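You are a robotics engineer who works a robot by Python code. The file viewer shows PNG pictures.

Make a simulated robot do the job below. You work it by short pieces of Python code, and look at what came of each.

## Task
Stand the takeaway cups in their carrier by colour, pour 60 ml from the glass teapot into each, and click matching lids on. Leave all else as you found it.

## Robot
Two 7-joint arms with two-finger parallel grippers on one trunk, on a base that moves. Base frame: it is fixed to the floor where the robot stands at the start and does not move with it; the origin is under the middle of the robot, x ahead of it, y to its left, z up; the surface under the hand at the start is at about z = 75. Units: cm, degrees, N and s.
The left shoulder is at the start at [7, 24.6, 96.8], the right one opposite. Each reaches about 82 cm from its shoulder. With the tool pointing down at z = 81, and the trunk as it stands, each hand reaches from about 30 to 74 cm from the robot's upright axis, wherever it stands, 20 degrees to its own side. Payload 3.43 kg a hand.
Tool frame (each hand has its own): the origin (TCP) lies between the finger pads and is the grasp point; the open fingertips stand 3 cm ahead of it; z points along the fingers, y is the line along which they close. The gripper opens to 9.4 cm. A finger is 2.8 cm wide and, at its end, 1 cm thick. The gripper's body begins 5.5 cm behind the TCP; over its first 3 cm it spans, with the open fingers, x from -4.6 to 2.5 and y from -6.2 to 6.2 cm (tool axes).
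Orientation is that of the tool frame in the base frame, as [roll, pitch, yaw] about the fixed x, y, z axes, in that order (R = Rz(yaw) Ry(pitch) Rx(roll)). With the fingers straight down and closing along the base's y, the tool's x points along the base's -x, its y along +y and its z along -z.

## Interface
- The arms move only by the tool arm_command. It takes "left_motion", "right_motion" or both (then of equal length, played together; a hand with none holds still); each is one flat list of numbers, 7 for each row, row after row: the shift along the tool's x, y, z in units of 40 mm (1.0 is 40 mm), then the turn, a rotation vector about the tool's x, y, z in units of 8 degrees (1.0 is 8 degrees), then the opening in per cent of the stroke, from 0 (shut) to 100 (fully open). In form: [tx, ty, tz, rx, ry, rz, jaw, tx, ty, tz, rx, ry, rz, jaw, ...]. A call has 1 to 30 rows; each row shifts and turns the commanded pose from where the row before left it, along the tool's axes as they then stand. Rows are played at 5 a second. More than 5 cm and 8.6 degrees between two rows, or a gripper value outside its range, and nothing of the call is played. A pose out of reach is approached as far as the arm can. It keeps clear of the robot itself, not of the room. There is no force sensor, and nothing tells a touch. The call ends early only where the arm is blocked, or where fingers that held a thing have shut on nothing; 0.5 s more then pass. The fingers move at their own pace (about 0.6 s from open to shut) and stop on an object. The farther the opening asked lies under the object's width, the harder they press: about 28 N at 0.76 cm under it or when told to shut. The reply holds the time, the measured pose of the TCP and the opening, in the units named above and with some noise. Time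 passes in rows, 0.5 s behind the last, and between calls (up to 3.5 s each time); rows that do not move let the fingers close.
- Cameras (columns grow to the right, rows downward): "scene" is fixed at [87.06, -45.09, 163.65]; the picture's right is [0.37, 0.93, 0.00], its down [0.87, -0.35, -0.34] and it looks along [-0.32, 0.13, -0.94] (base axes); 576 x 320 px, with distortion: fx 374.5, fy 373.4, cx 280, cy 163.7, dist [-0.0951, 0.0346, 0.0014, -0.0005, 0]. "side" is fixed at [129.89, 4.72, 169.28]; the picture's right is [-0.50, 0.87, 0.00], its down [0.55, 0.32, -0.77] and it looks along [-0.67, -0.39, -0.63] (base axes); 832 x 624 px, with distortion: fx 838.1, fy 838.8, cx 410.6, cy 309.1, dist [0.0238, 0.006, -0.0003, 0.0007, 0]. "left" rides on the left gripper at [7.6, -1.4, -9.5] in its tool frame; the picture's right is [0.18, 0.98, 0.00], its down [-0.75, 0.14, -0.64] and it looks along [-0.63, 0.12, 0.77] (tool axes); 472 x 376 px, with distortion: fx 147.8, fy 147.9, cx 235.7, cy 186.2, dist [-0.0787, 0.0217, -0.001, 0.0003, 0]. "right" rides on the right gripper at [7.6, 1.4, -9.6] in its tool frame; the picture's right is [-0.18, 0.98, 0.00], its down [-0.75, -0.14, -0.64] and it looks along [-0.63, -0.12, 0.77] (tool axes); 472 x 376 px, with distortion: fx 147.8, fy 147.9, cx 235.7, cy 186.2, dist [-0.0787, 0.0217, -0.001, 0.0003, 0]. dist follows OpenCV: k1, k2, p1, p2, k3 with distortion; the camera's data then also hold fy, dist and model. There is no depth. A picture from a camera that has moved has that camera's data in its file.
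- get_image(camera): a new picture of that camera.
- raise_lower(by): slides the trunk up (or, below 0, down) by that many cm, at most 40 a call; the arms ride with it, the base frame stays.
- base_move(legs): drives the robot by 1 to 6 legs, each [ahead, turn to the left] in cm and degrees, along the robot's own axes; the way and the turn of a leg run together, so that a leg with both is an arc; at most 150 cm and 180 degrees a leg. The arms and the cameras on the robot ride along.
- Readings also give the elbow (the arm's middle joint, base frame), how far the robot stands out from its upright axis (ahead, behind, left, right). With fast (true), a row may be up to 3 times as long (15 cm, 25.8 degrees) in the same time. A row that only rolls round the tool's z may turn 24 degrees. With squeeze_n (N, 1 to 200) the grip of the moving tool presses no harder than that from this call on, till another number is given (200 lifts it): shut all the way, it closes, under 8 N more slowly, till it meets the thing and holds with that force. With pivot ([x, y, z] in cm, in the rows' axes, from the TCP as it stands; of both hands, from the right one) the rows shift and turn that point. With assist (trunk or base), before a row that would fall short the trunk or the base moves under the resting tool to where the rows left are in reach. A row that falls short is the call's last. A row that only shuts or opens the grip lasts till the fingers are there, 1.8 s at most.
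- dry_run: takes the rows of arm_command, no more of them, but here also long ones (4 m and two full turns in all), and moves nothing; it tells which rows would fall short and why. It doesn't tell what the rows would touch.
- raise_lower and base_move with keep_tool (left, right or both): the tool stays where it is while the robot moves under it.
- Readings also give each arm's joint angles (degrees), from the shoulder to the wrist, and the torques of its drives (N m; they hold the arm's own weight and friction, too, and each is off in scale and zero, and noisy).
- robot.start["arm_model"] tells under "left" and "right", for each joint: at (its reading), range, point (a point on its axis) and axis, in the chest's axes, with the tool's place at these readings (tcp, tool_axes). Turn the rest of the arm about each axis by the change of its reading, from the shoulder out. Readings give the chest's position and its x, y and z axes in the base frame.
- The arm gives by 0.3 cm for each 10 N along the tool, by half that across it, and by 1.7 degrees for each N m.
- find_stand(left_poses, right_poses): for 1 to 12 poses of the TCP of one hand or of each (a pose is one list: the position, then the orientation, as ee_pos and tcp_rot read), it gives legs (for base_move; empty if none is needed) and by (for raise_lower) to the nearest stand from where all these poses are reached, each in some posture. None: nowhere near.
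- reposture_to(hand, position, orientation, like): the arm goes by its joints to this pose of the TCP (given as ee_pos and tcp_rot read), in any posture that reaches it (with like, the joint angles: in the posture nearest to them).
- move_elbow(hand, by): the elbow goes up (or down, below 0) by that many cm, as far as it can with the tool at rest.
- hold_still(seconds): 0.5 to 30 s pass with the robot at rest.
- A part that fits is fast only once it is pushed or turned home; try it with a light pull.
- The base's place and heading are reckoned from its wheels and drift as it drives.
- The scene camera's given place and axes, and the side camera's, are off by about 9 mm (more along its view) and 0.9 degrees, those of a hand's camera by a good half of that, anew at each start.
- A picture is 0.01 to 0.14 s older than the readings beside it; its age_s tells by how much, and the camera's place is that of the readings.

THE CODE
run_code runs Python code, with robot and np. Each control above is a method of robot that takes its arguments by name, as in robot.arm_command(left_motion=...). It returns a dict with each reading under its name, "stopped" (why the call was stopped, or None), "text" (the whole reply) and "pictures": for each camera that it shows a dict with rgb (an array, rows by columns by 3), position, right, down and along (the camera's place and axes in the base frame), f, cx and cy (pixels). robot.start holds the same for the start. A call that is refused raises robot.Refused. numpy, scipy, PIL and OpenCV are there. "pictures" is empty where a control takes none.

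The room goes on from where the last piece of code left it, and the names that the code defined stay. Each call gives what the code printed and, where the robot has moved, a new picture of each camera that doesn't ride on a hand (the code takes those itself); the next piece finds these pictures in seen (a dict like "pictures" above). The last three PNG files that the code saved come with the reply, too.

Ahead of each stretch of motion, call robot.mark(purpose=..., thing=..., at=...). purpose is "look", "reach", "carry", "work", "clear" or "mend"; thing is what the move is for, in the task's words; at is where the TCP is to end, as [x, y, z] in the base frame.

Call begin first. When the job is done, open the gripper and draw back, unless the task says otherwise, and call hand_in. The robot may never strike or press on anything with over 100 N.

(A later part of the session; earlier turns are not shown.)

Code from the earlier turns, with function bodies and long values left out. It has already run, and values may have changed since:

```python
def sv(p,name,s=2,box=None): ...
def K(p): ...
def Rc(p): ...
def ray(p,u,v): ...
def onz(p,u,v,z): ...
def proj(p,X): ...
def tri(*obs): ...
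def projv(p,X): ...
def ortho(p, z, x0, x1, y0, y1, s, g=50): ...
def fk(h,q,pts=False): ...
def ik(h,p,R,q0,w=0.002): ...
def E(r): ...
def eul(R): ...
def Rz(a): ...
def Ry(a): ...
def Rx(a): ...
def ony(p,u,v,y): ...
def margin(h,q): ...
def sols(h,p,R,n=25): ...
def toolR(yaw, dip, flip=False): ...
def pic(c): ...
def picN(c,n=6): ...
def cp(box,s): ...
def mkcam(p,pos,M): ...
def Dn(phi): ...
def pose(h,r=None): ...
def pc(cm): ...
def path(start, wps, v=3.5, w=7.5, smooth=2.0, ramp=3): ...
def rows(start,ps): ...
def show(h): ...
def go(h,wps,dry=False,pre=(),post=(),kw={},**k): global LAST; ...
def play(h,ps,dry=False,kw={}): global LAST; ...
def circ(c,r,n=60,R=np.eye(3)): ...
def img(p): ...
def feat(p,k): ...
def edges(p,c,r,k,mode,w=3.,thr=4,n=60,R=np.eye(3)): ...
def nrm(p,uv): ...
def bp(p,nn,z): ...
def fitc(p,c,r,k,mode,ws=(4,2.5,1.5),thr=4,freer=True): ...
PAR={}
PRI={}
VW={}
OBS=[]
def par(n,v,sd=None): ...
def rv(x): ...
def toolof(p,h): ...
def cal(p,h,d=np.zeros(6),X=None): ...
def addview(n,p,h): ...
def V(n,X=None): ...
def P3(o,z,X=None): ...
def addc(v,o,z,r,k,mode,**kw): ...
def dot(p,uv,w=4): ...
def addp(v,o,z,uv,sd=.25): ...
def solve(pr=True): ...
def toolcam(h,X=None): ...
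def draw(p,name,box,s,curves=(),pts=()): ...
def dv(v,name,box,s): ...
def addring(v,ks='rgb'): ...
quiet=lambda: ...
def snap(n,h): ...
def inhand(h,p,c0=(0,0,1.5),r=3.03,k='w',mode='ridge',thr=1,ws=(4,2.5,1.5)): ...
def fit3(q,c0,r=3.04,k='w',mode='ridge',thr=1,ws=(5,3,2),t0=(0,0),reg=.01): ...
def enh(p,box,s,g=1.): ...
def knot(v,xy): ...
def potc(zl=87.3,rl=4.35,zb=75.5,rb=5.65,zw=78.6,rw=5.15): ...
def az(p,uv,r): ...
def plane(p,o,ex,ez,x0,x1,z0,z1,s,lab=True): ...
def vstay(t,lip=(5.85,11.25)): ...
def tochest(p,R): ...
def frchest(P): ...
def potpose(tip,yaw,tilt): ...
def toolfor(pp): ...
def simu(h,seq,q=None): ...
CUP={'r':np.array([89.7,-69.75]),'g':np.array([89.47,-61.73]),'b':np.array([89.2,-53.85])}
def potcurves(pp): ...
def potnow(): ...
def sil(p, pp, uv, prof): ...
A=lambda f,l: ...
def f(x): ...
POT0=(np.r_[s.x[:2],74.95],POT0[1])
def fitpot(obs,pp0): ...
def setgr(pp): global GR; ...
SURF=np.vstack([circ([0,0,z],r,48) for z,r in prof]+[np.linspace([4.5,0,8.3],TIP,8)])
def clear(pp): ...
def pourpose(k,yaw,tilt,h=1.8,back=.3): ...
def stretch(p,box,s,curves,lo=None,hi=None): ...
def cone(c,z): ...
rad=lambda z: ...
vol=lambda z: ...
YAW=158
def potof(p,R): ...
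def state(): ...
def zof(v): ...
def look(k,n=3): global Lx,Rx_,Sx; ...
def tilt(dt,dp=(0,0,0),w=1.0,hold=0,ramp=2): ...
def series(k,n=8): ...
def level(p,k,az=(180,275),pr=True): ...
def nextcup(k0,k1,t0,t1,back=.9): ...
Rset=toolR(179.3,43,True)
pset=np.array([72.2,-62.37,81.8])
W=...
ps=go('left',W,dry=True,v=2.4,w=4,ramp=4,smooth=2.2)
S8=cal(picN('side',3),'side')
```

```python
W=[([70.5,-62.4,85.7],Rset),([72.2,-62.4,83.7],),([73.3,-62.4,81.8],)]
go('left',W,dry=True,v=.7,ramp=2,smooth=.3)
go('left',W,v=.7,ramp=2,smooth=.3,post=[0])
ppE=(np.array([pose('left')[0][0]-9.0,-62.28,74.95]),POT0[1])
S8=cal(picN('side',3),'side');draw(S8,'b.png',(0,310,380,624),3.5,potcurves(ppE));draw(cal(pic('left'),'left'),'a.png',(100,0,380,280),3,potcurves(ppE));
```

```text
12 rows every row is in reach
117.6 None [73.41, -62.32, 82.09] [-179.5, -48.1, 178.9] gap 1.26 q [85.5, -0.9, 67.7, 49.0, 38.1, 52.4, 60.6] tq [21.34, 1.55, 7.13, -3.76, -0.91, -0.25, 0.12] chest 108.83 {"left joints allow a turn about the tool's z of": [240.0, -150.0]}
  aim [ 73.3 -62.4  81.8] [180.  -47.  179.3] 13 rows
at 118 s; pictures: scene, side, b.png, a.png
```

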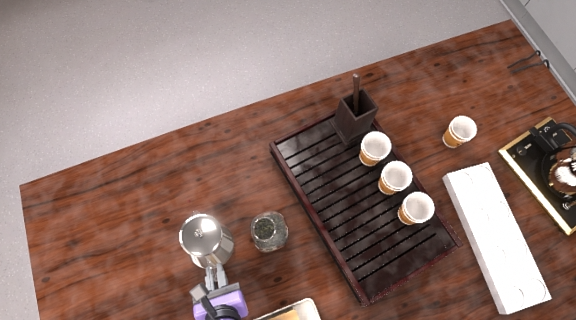

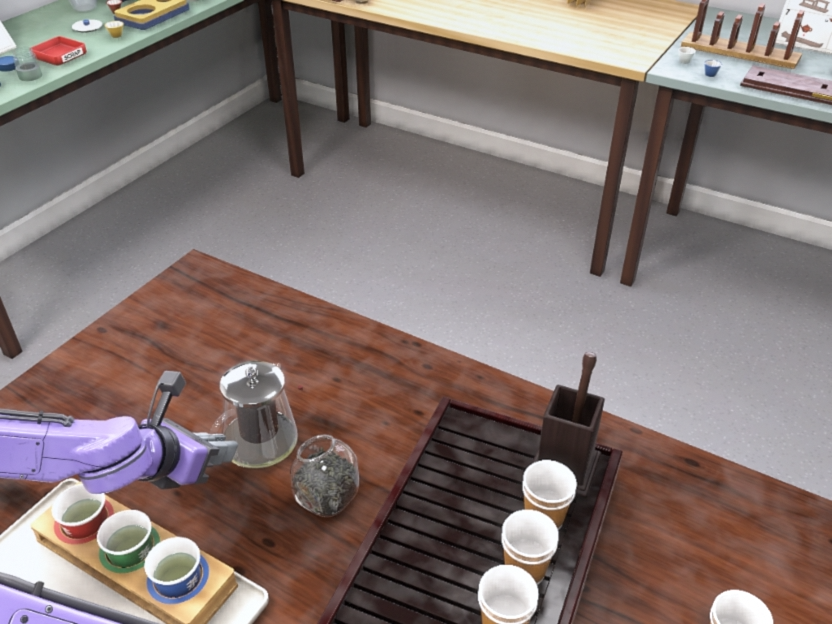

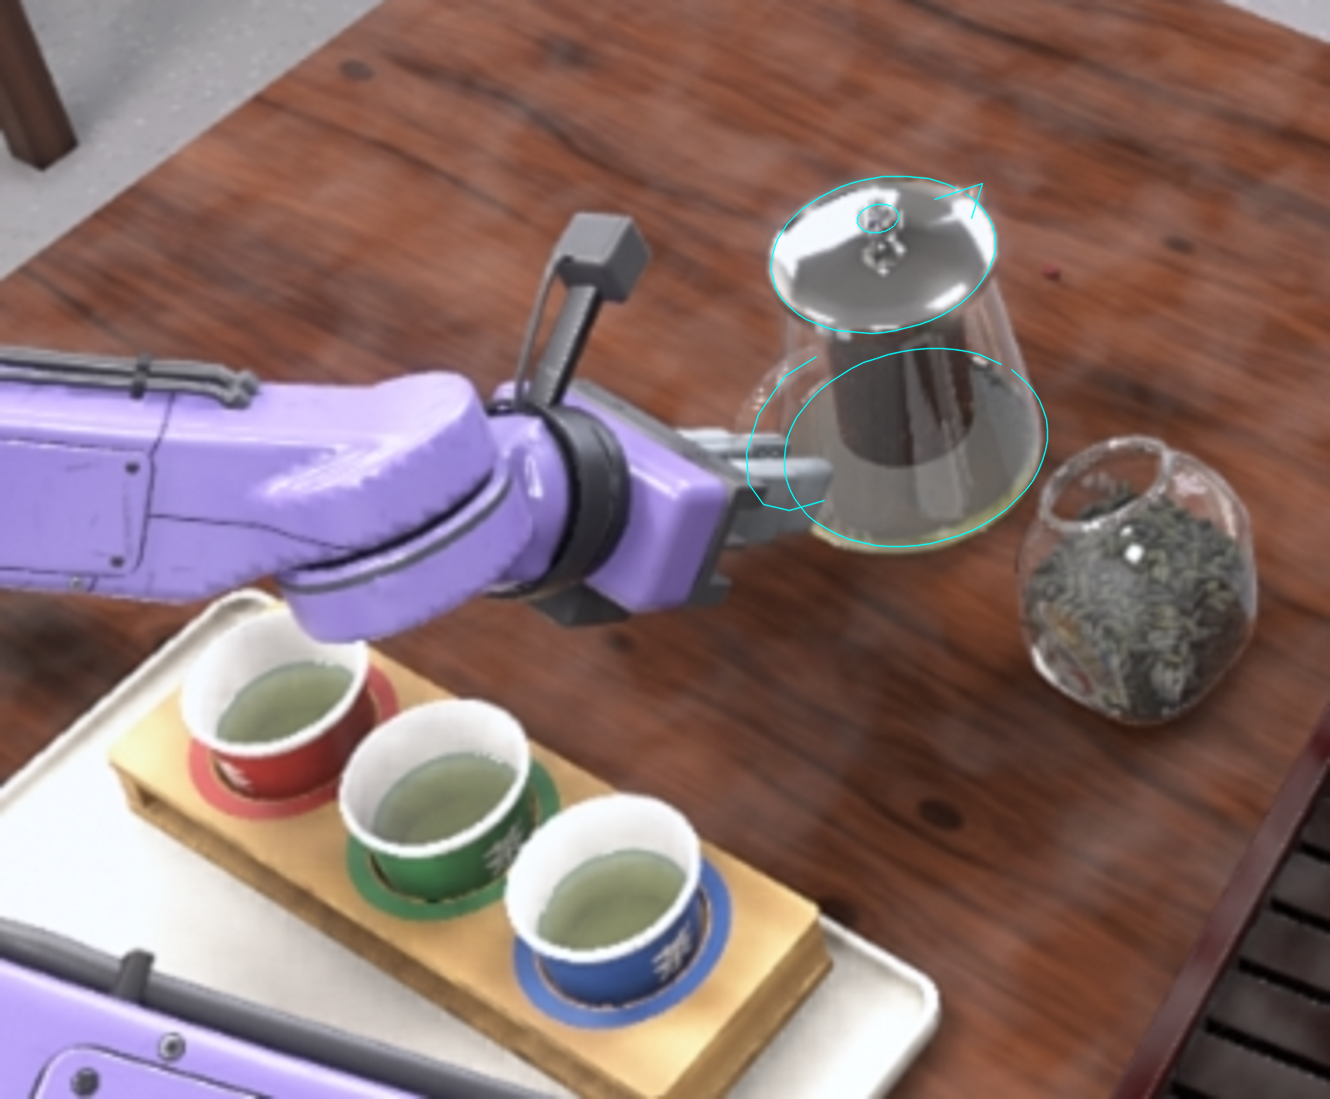

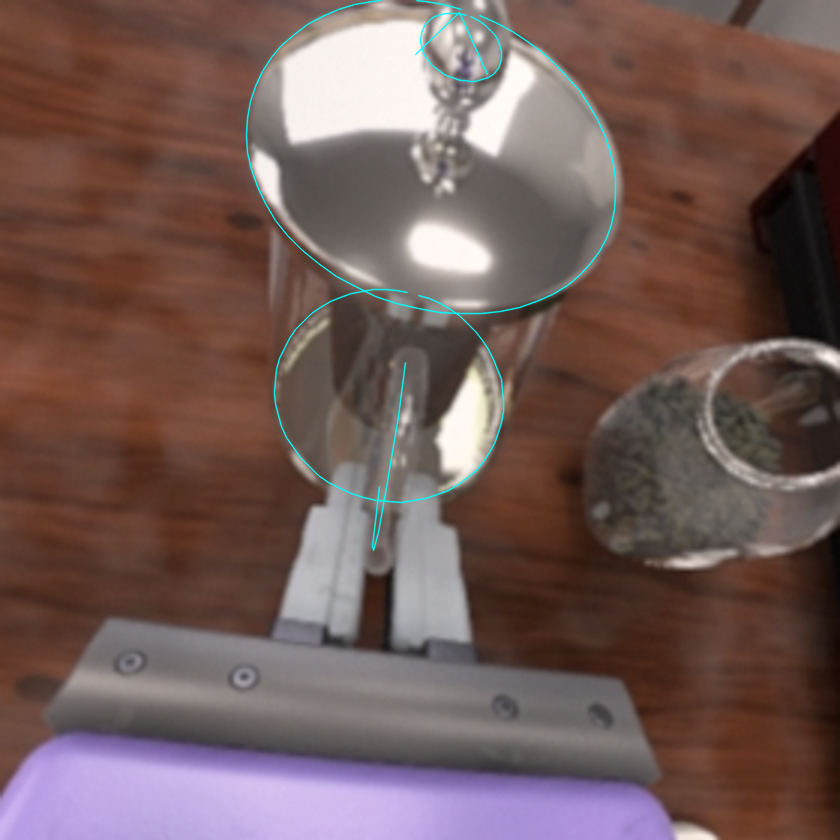

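```python
for v in ['L10','L11','L12','L13','L14','L15']:
    globals()['pic_'+v]=V(v);VW.pop(v);PAR.pop('v_'+v);PRI.pop('v_'+v)
for k in 'bg': addp('R2',k+'lid','zdot',dot(VW['R2'][0],proj(V('R2'),P3(k+'lid','zdot'))[0],4))
solve(False);zd=PAR['zdot'][0];print({k:PAR[k] for k in ['zdot','zin','zcup','rlid','glid','blid','rin','gin','bin','cam_left']})
def lidc(c,zt,R=np.eye(3),spec=((0,2.4),(-.8,2.45),(-.8,3.2),(-1.5,2.85))): return [np.r_[c,zt]+circ([0,0,dz],r)@R.T for dz,r in spec]
def dl(v,k,s,w,h):
    u,vv=proj(V(v),[*PAR[k+'lid'],76.3])[0].round().astype(int);return draw(V(v),None,(u-w,vv-h,u+w,vv+h),s,[],[proj(V(v),c[::2]) for c in lidc(PAR[k+'lid'],zd)])
sv(np.hstack([dl('L7','b',8,45,45),dl('L8','b',8,45,45)]),'a.png',1);sv(np.hstack([dl('R2','g',11,32,32),dl('L8','g',11,32,32)]),'b.png',1);sv(np.hstack([dl('L2','b',9,38,40),dl('L3','b',6,60,60)]),'c.png',1)
```

```text
cost 196.7 3425
{'zdot': array([76.89]), 'zin': array([82.59]), 'zcup': array([81.53]), 'rlid': array([106.75, -61.21]), 'glid': array([106.28, -50.25]), 'blid': array([ 97.66, -53.28]), 'rin': array([ 89.67, -69.72]), 'gin': array([ 89.44, -61.71]), 'bin': array([ 89.16, -53.82]), 'cam_left': array([ 1.05,  0.7 , -0.9 ,  0.04,  0.12, -0.28])}
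at 118 s; pictures: a.png, b.png, c.png
```

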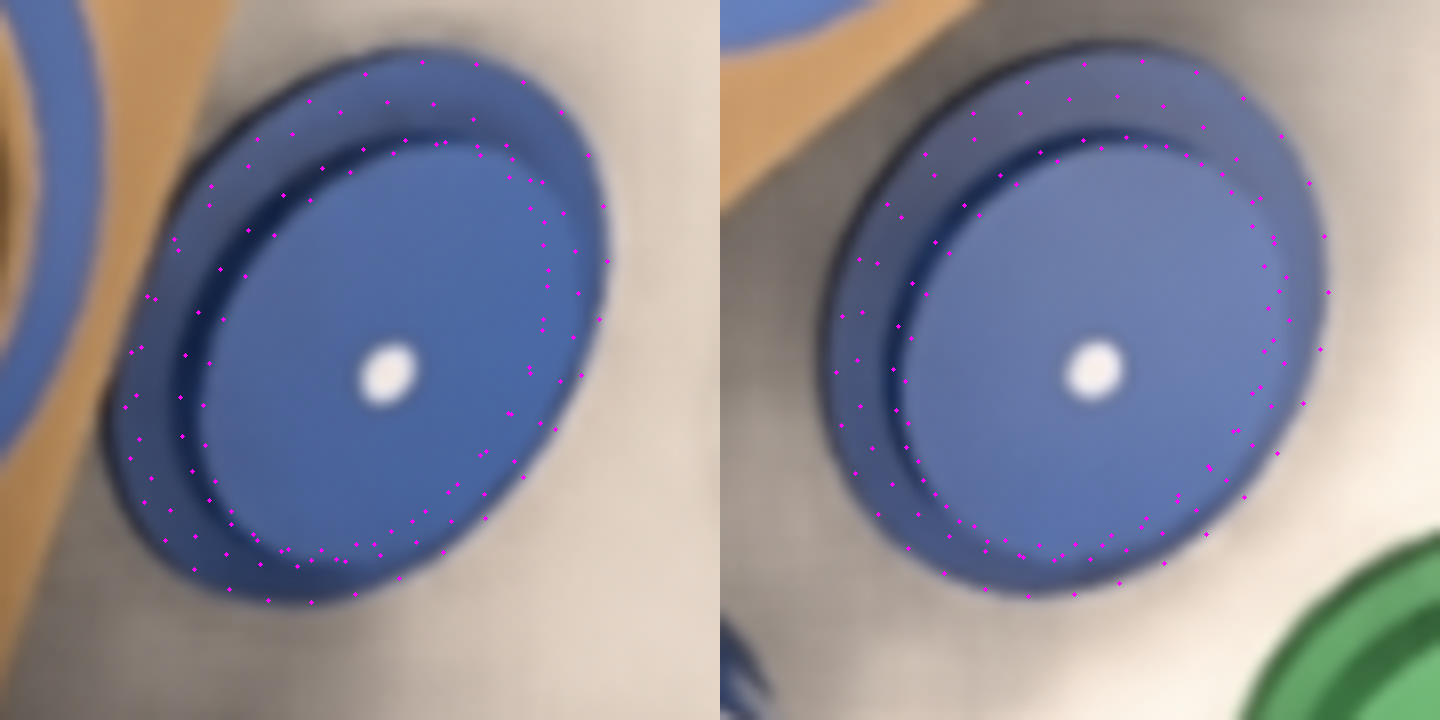

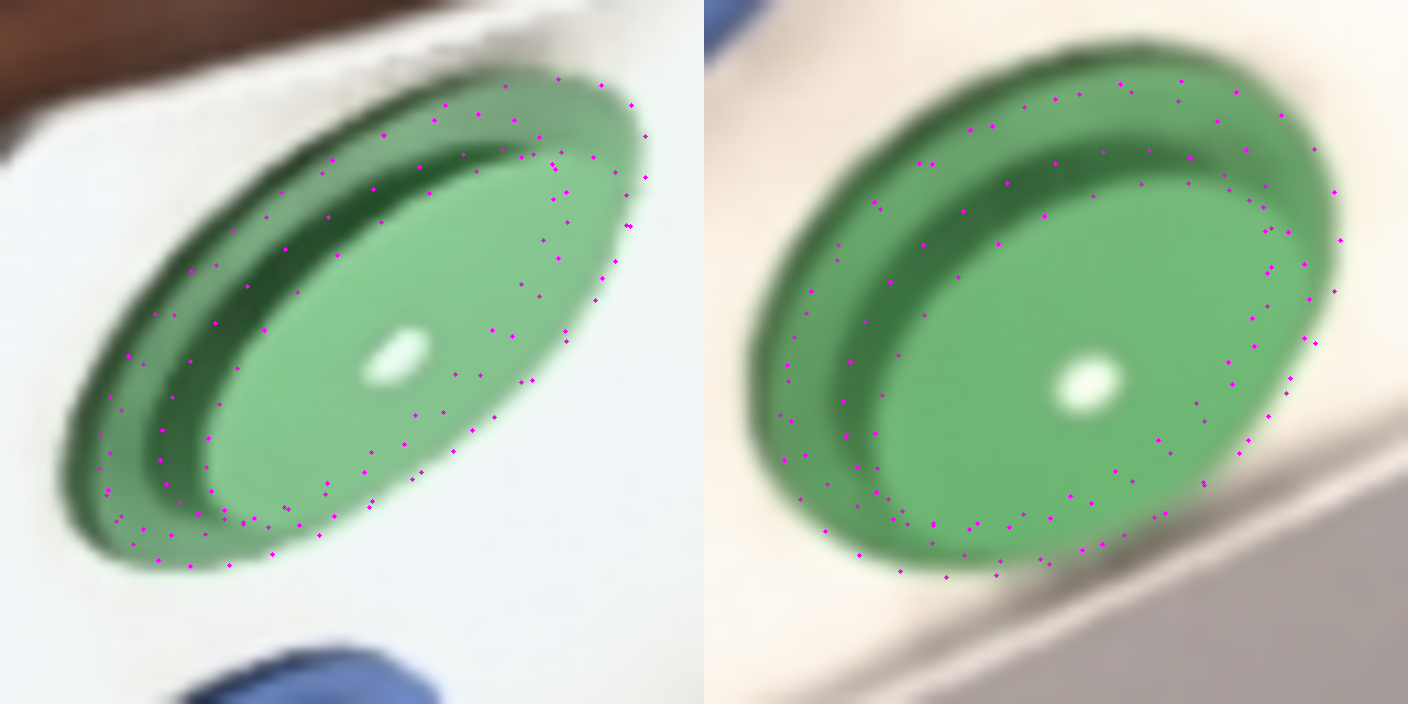

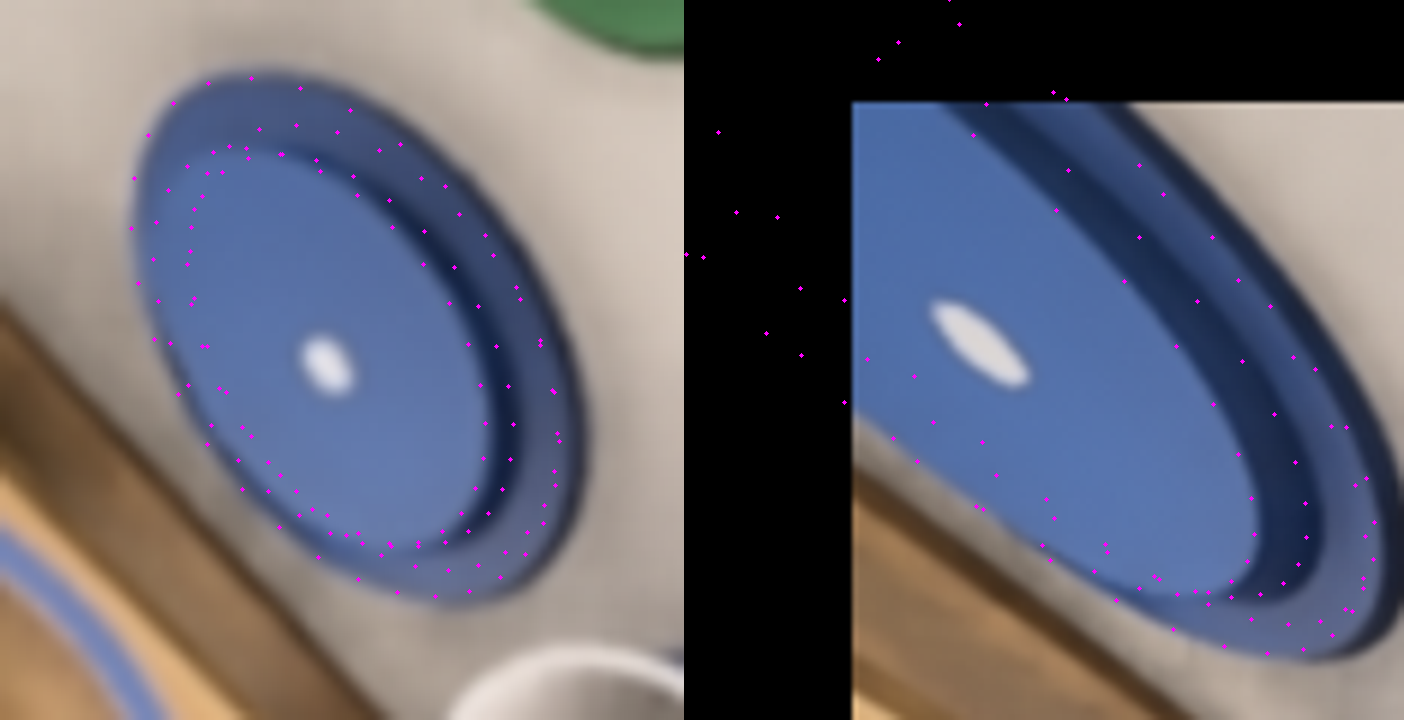

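```python
p0,R0=pose('left');ZL=79.05;g=PAR['blid']
robot.mark(purpose='clear',thing='glass teapot',at=list(p0-5*R0[:,2]))
go('left',[],post=[pc(3.5)])
W=[(p0-5*R0[:,2]+[0,0,1],toolR(179.3,45,True),pc(3.8)),([86,-58.5,91],toolR(180,72,True),pc(5.5)),([*g,89.5],Dn(180),pc(6.8)),([*g,82],)]
ps=go('left',W,dry=True,v=3,w=6,smooth=1.5)
robot.mark(purpose='reach',thing='blue lid',at=[*g,ZL])
go('left',W,v=3,w=6,smooth=1.5)
SPEC=((0,2.45),(-1.05,2.45),(-1.05,3.27),(-1.55,3.27))
snap('L16','left')
for k in 'bgr': addp('L16',k+'lid','zdot',dot(VW['L16'][0],proj(V('L16'),P3(k+'lid','zdot'))[0],4)) if k=='b' else None
for k in 'bg': addc('L16',k+'in','zin','rrim','w','ridge',thr=1)
draw(V('L16'),'a.png',(0,0,400,280),3.5,lidc(g,zd,spec=SPEC),[o[-1] for o in OBS if o[1]=='L16']);print(onz(V('L16'),*[o[-1] for o in OBS if o[1]=='L16'][0],zd))
```

```text
118.4 None [73.16, -62.37, 81.91] [-180.0, -47.4, 179.4] gap 3.45 q [85.2, -1.1, 68.2, 48.0, 39.3, 52.0, 59.2] tq [20.64, -0.91, 7.53, -3.23, -0.56, -0.33, 0.09] chest 108.83 {"left joints allow a turn about the tool's z of": [240.0, -150.0]}
  aim [ 73.41 -62.32  82.09] [-179.5  -48.1  178.9] 1 rows
17 rows every row is in reach
122.3 None [97.58, -53.3, 82.07] [-179.9, 0.2, 179.8] gap 6.84 q [92.3, -2.0, 73.8, 71.9, 70.9, 89.9, 43.7] tq [17.92, 2.1, 9.76, -1.05, -0.14, -0.1, 0.08] chest 108.83 {"left joints allow a turn about the tool's z of": [210.0, -180.0]}
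  aim [ 97.66 -53.28  82.  ] [180.   0. 180.] 17 rows
L16 bin rrim [ 89.18 -53.86  82.59] 3.09 47 0.007
L16 gin rrim [ 89.52 -61.76  82.59] 3.01 29 0.021
[ 97.75 -53.29  76.89]
at 122 s; pictures: scene, side, a.png
```

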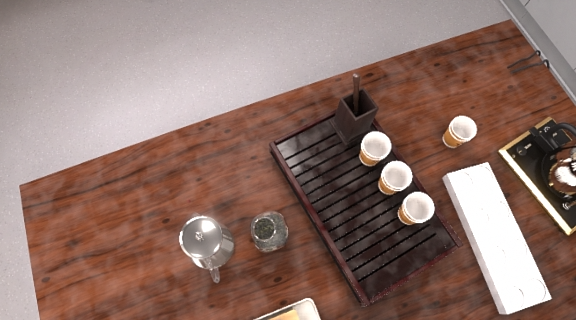

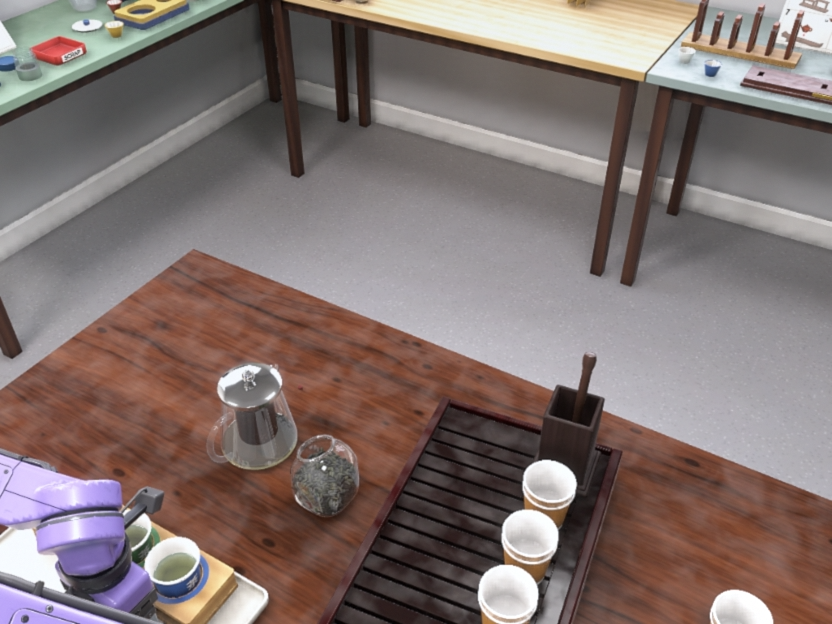

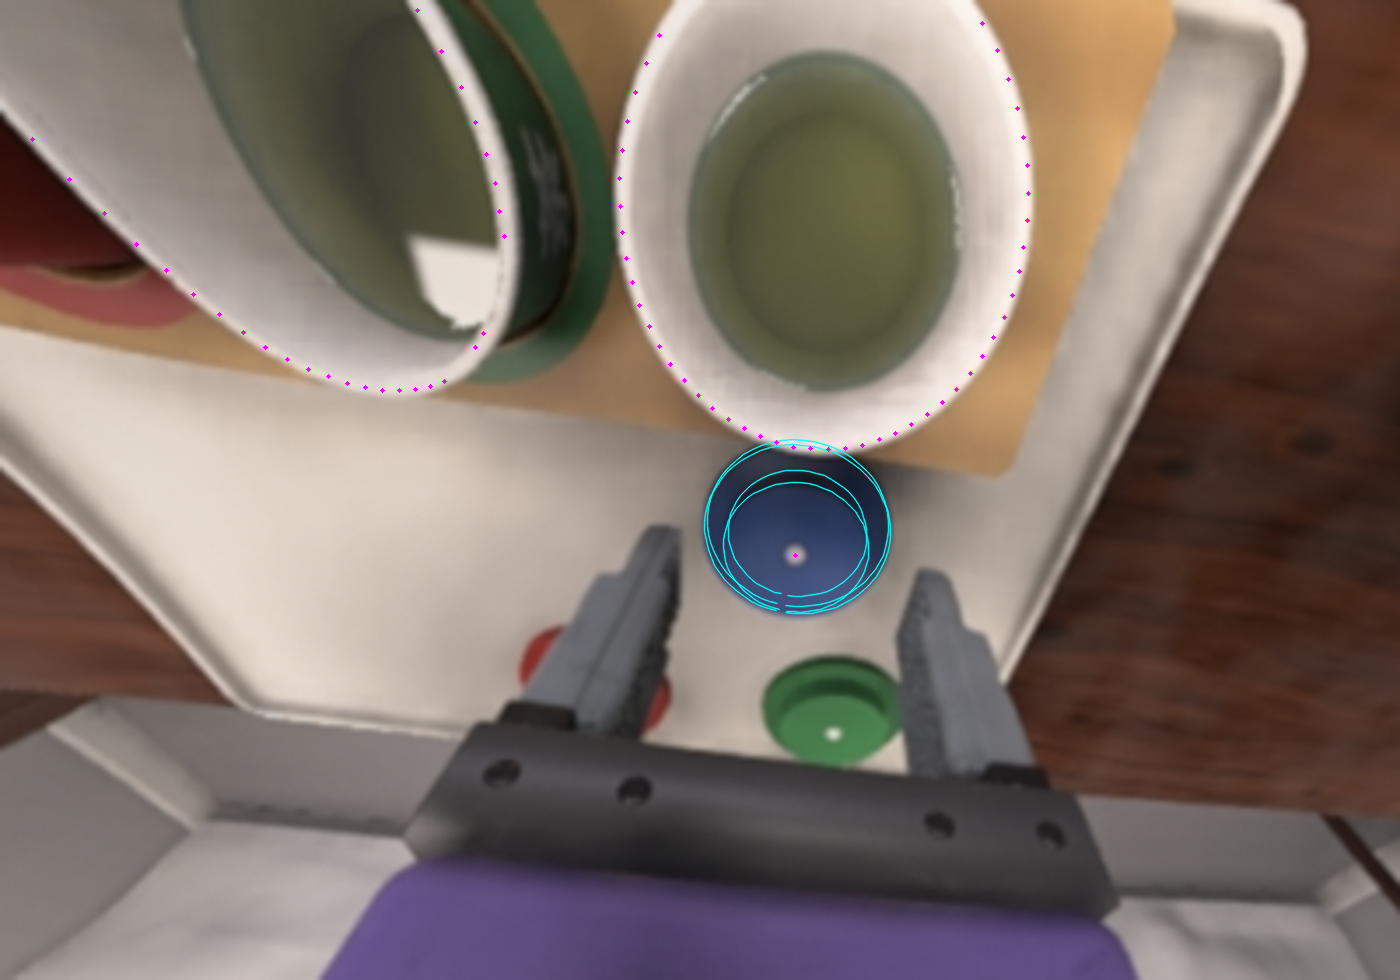

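```python
q=V('L16')
for k in 'bg':
    for z in (80.0,80.2,80.4):
        f=fitc(q,[*CUP[k],z],2.63,'w','in',ws=(5,3,2),thr=3);print(k,z,f['c'],round(f['r'],3),round(rad(z),3),round(vol(z),1),round(f['sd'],3))
go('left',[([97.72,-53.29,ZL],Dn(180),pc(6.4))],v=1.2,ramp=2)
go('left',[],post=[0,0],kw=dict(squeeze_n=10))
def lidhand(p,zt=None):
    q=dict(toolcam('left'));q['rgb']=p['rgb'];q['f32']=p['f32'];uv=dot(q,proj(q,[0,0,zt])[0],5);X=onz(q,*uv,zt);print('lid in hand',X,uv);return X,q
p=picN('left',4);ZT=pose('left')[0][2]-zd;X,q=lidhand(p,ZT)
lidt=lambda X:[X+circ([0,0,-dz],r) for dz,r in SPEC]
draw(q,'a.png',(160,120,300,230),8,[],[proj(q,c[::2]) for c in lidt(X)]);sv(picN('right',3),'b.png',8,(350,90,472,210))
```

```text
b 80.0 [ 89.2  -53.86  80.  ] 2.653 2.612 56.8 0.007
b 80.2 [ 89.2  -53.86  80.2 ] 2.611 2.636 61.1 0.006
b 80.4 [ 89.19 -53.86  80.4 ] 2.568 2.659 65.5 0.006
g 80.0 [ 89.53 -61.9   80.  ] 2.611 2.612 56.8 0.018
g 80.2 [ 89.53 -61.77  80.2 ] 2.569 2.636 61.1 0.017
g 80.4 [ 89.52 -61.64  80.4 ] 2.528 2.659 65.5 0.018
123.6 None [97.81, -53.12, 79.18] [-179.9, 0.3, 179.8] gap 6.53 q [89.2, -2.7, 72.5, 70.7, 69.7, 87.3, 44.9] tq [17.61, 1.29, 9.3, -1.12, -0.14, -0.1, 0.14] chest 108.83 {"left joints allow a turn about the tool's z of": [220.0, -130.0]}
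  aim [ 97.72 -53.29  79.05] [180.   0. 180.] 5 rows
125.3 None [97.78, -53.11, 79.15] [179.9, 0.0, -179.9] gap 5.0 q [89.1, -2.7, 72.5, 70.7, 69.6, 87.1, 45.4] tq [17.15, -0.06, 9.42, -1.71, 0.05, 0.17, 0.06] chest 108.83 {"left joints allow a turn about the tool's z of": [220.0, -130.0]}
  aim [ 97.81 -53.12  79.18] [-179.9    0.3  179.8] 2 rows
lid in hand [ 0.12 -0.03  2.26] [226.75 170.54]
at 125 s; pictures: scene, side, a.png, b.png
```

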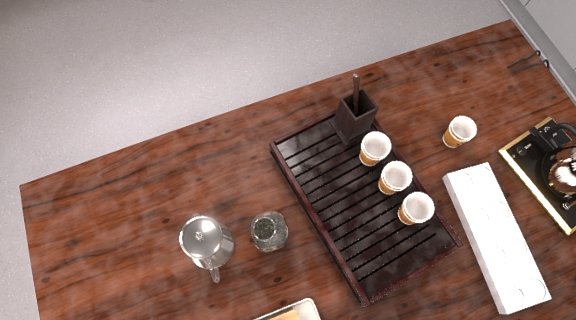

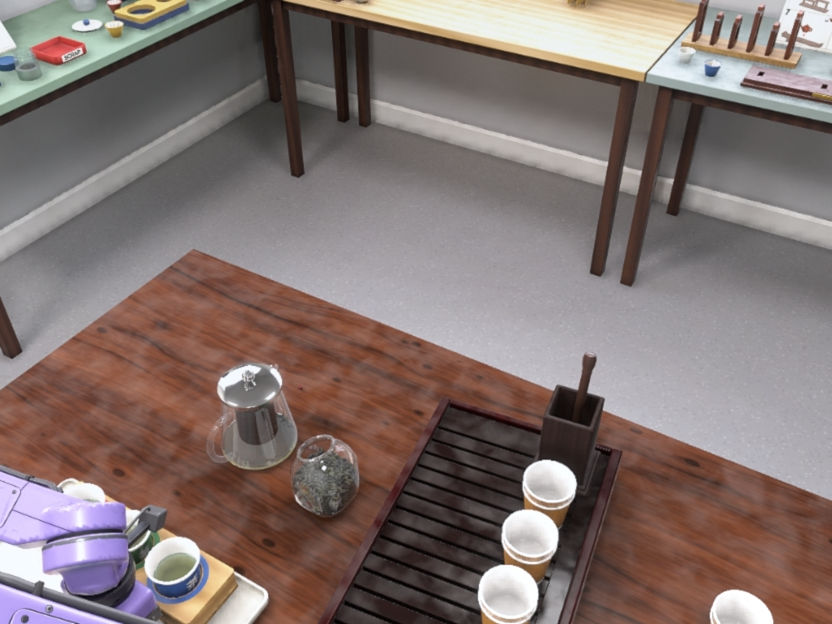

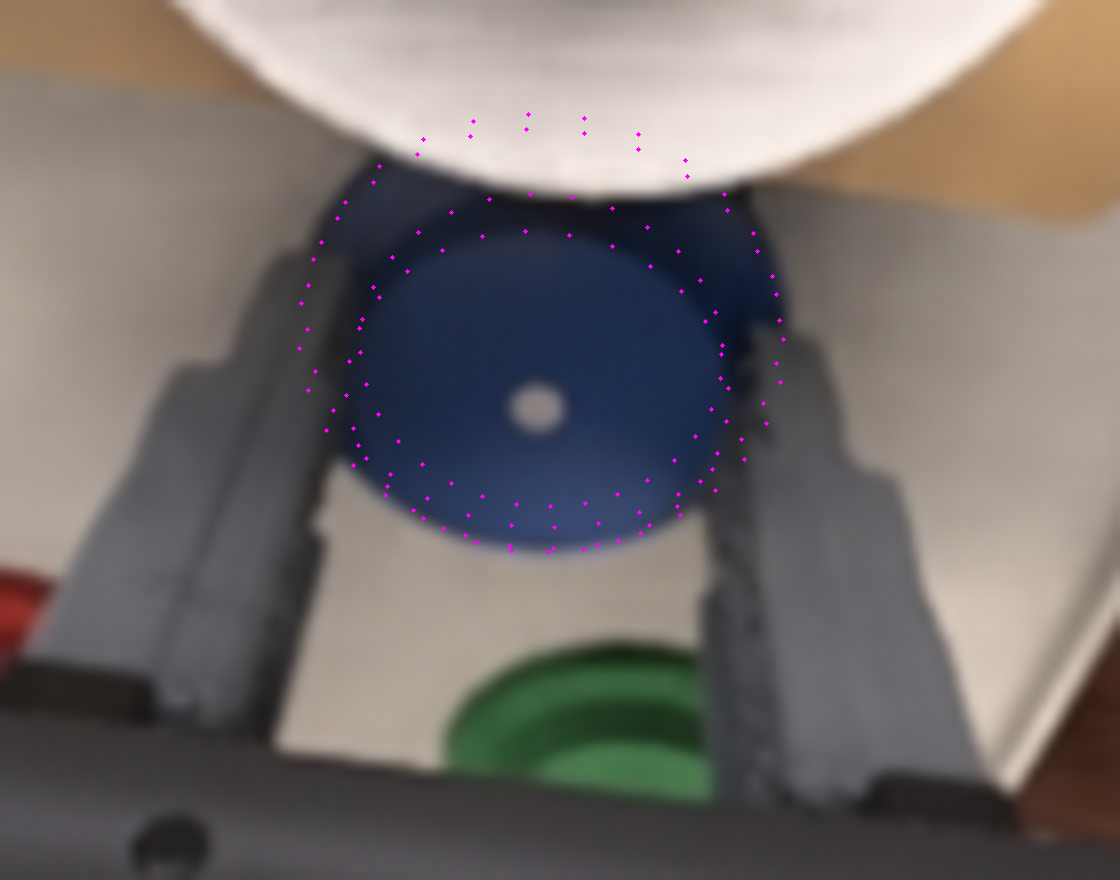

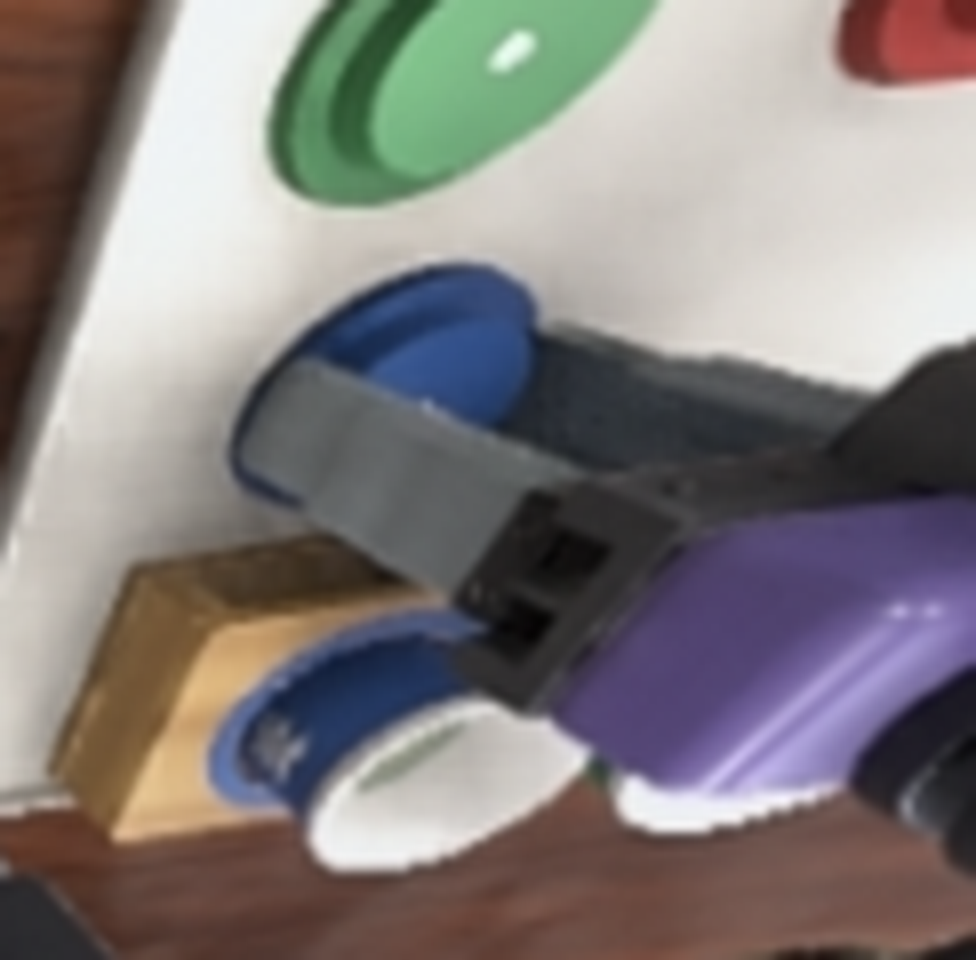

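```python
NM={'r':'red','g':'green','b':'blue'}
def over(k,X):
    p0=pose('left')[0];t=PAR[k+'in']-(Dn(180)@X)[:2];z=82.72+X[2]+1.55
    robot.mark(purpose='carry',thing=NM[k]+' lid',at=[*t,z])
    go('left',[([p0[0]+.1,p0[1],z+3.2],Dn(180)),([*t,z+3.2],),([*t,z+1.1],)],v=2.5,smooth=1.0,ramp=4,post=[0])
def align(k,zt,nm='a.png'):
    p=picN('left',5);X,q=lidhand(p,zt);tp,tR=toolof(p,'left');c_=cal(p,'left')
    f=fitc(c_,P3(k+'ring','zring'),3.69,k,'out',ws=(3,2),freer=False)
    lid=tp+tR@X;print('lid',lid,'cup',PAR[k+'in'],'ring seen - known',f['c'][:2]-PAR[k+'ring'],len(f['e']))
    for j in 'rgb':
        f=fitc(c_,P3(j+'in','zin'),3.07,'w','ridge',ws=(2.5,1.5),thr=2,freer=False)
        if f: print('  rim',j,f['c'][:2]-PAR[j+'in'],len(f['e']),round(f['sd'],3))
    cv=[lid+circ([0,0,dz],r)[::2] for dz,r in SPEC]+[circ(P3(k+'in','zin'),3.18)[::2],circ(P3(k+'ring','zring'),3.69)[::2]]
    draw(c_,nm,(150,95,310,220),8,[],[proj(c_,c) for c in cv])
    s_=cal(picN('side',4),'side');r_=cal(picN('right',4),'right',PAR['v_R2']);u,v=proj(s_,[*CUP[k],83])[0].round().astype(int)
    sv(np.hstack([draw(s_,None,(u-42,v-45,u+43,v+45),8),draw(r_,None,(372,140,472,230),8)]),'b.png',1);return lid,c_,s_
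over('b',X);lid,c_,s_=align('b',ZT)
```

```text
128.4 None [89.55, -53.91, 87.69] [179.9, -0.1, -179.9] gap 5.02 q [95.3, -10.6, 74.1, 45.8, 75.6, 98.1, 22.6] tq [19.41, 1.62, 7.33, -3.66, -0.07, -0.04, 0.12] chest 108.83 {"left joints allow a turn about the tool's z of": [190.0, -150.0]}
  aim [ 89.29 -53.79  87.63] [180.   0. 180.] 14 rows
lid in hand [ 0.12 -0.03  2.26] [226.75 170.54]
lid [ 89.54 -53.74  85.29] cup [ 89.16 -53.82] ring seen - known [0.19 0.12] 32
  rim r [0.07 0.11] 52 0.023
  rim g [0.04 0.07] 58 0.03
  rim b [0.04 0.07] 21 0.022
at 128 s; pictures: scene, side, a.png, b.png
```

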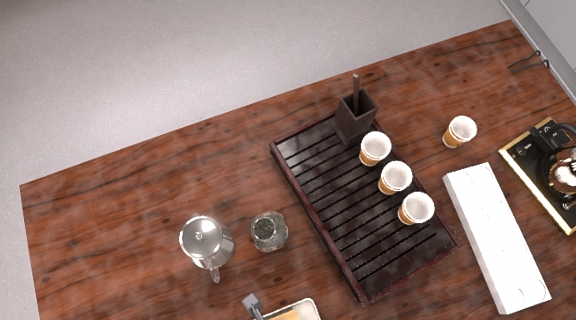

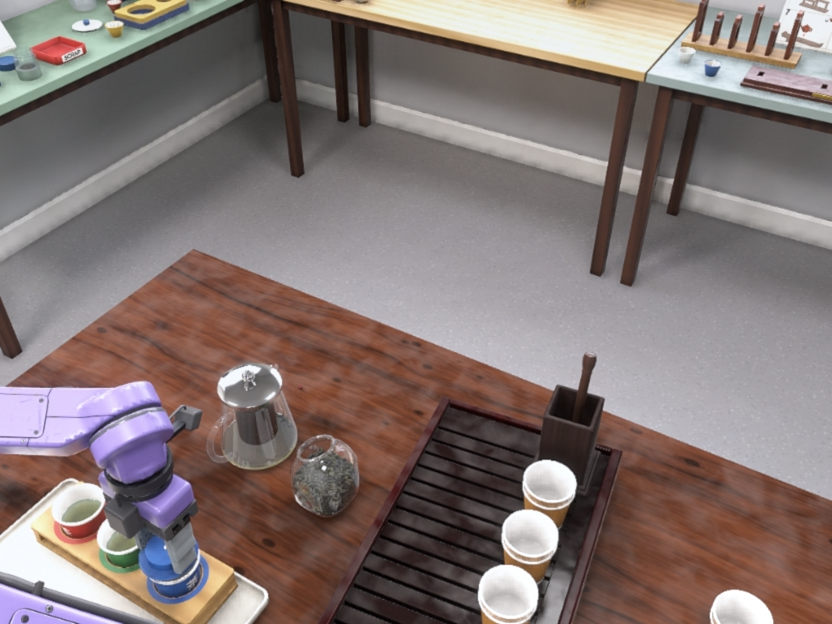

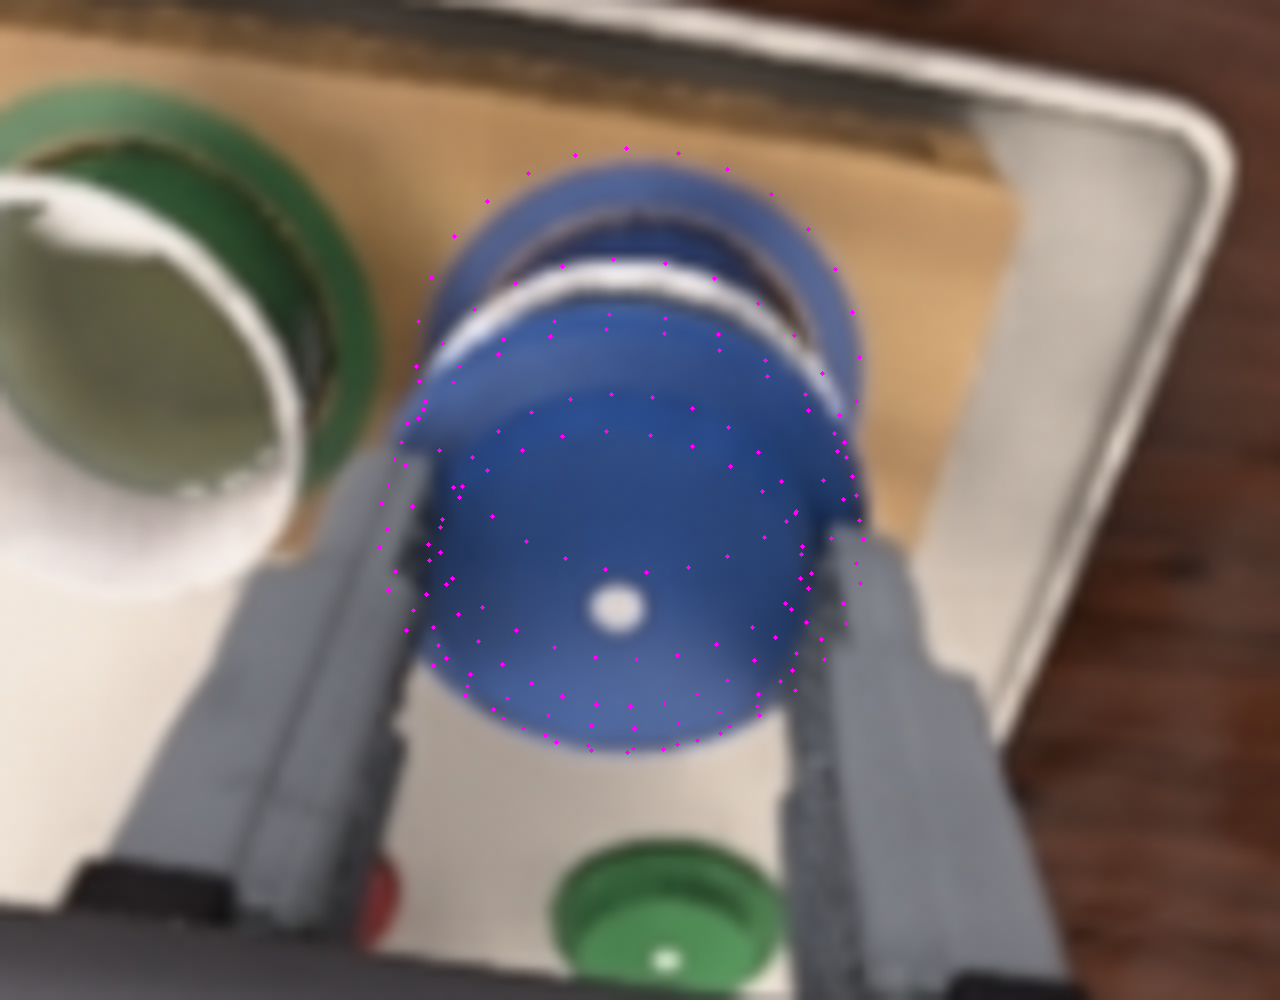

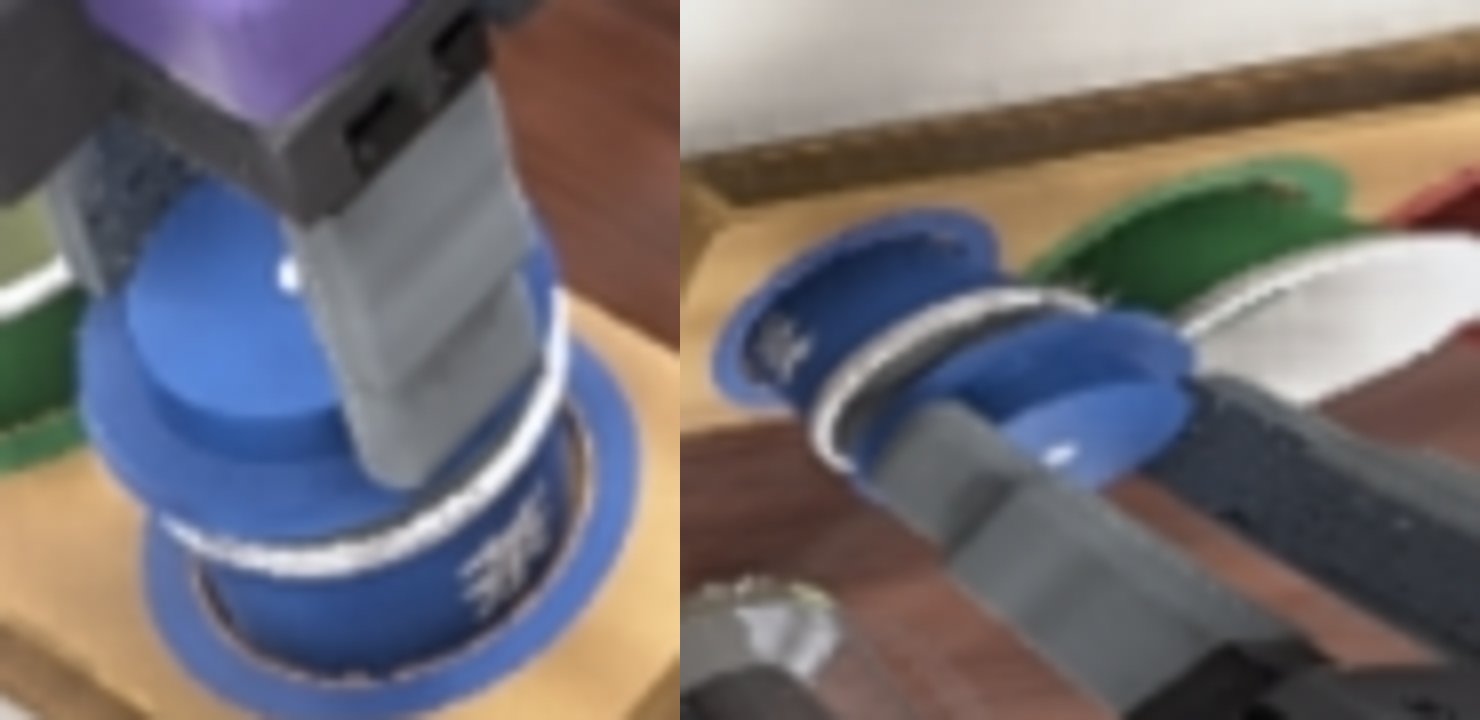

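```python
SPEC=((0,2.47),(-1.05,2.47),(-1.05,3.35),(-1.55,3.35))
go('left',[(pose('left')[0]+[-.32,0,-.9],Dn(180))],v=.5,ramp=1,post=[0])
lid,c_,s_=align('b',ZT)
```

```text
129.3 None [89.02, -53.85, 86.76] [179.9, -0.1, -180.0] gap 5.02 q [94.1, -11.8, 73.7, 43.2, 75.6, 97.6, 21.4] tq [19.39, 0.89, 6.72, -3.74, -0.02, -0.05, 0.12] chest 108.83 {"left joints allow a turn about the tool's z of": [190.0, -150.0]}
  aim [ 89.23 -53.91  86.79] [180.   0. 180.] 4 rows
lid in hand [ 0.12 -0.03  2.26] [226.76 170.55]
lid [ 88.95 -53.85  84.4 ] cup [ 89.16 -53.82] ring seen - known [ 0.02 -0.01] 31
  rim r [-0.1   0.06] 51 0.022
  rim g [-0.12 -0.03] 56 0.032
  rim b [-0.01  0.01] 15 0.045
at 129 s; pictures: scene, side, a.png, b.png
```

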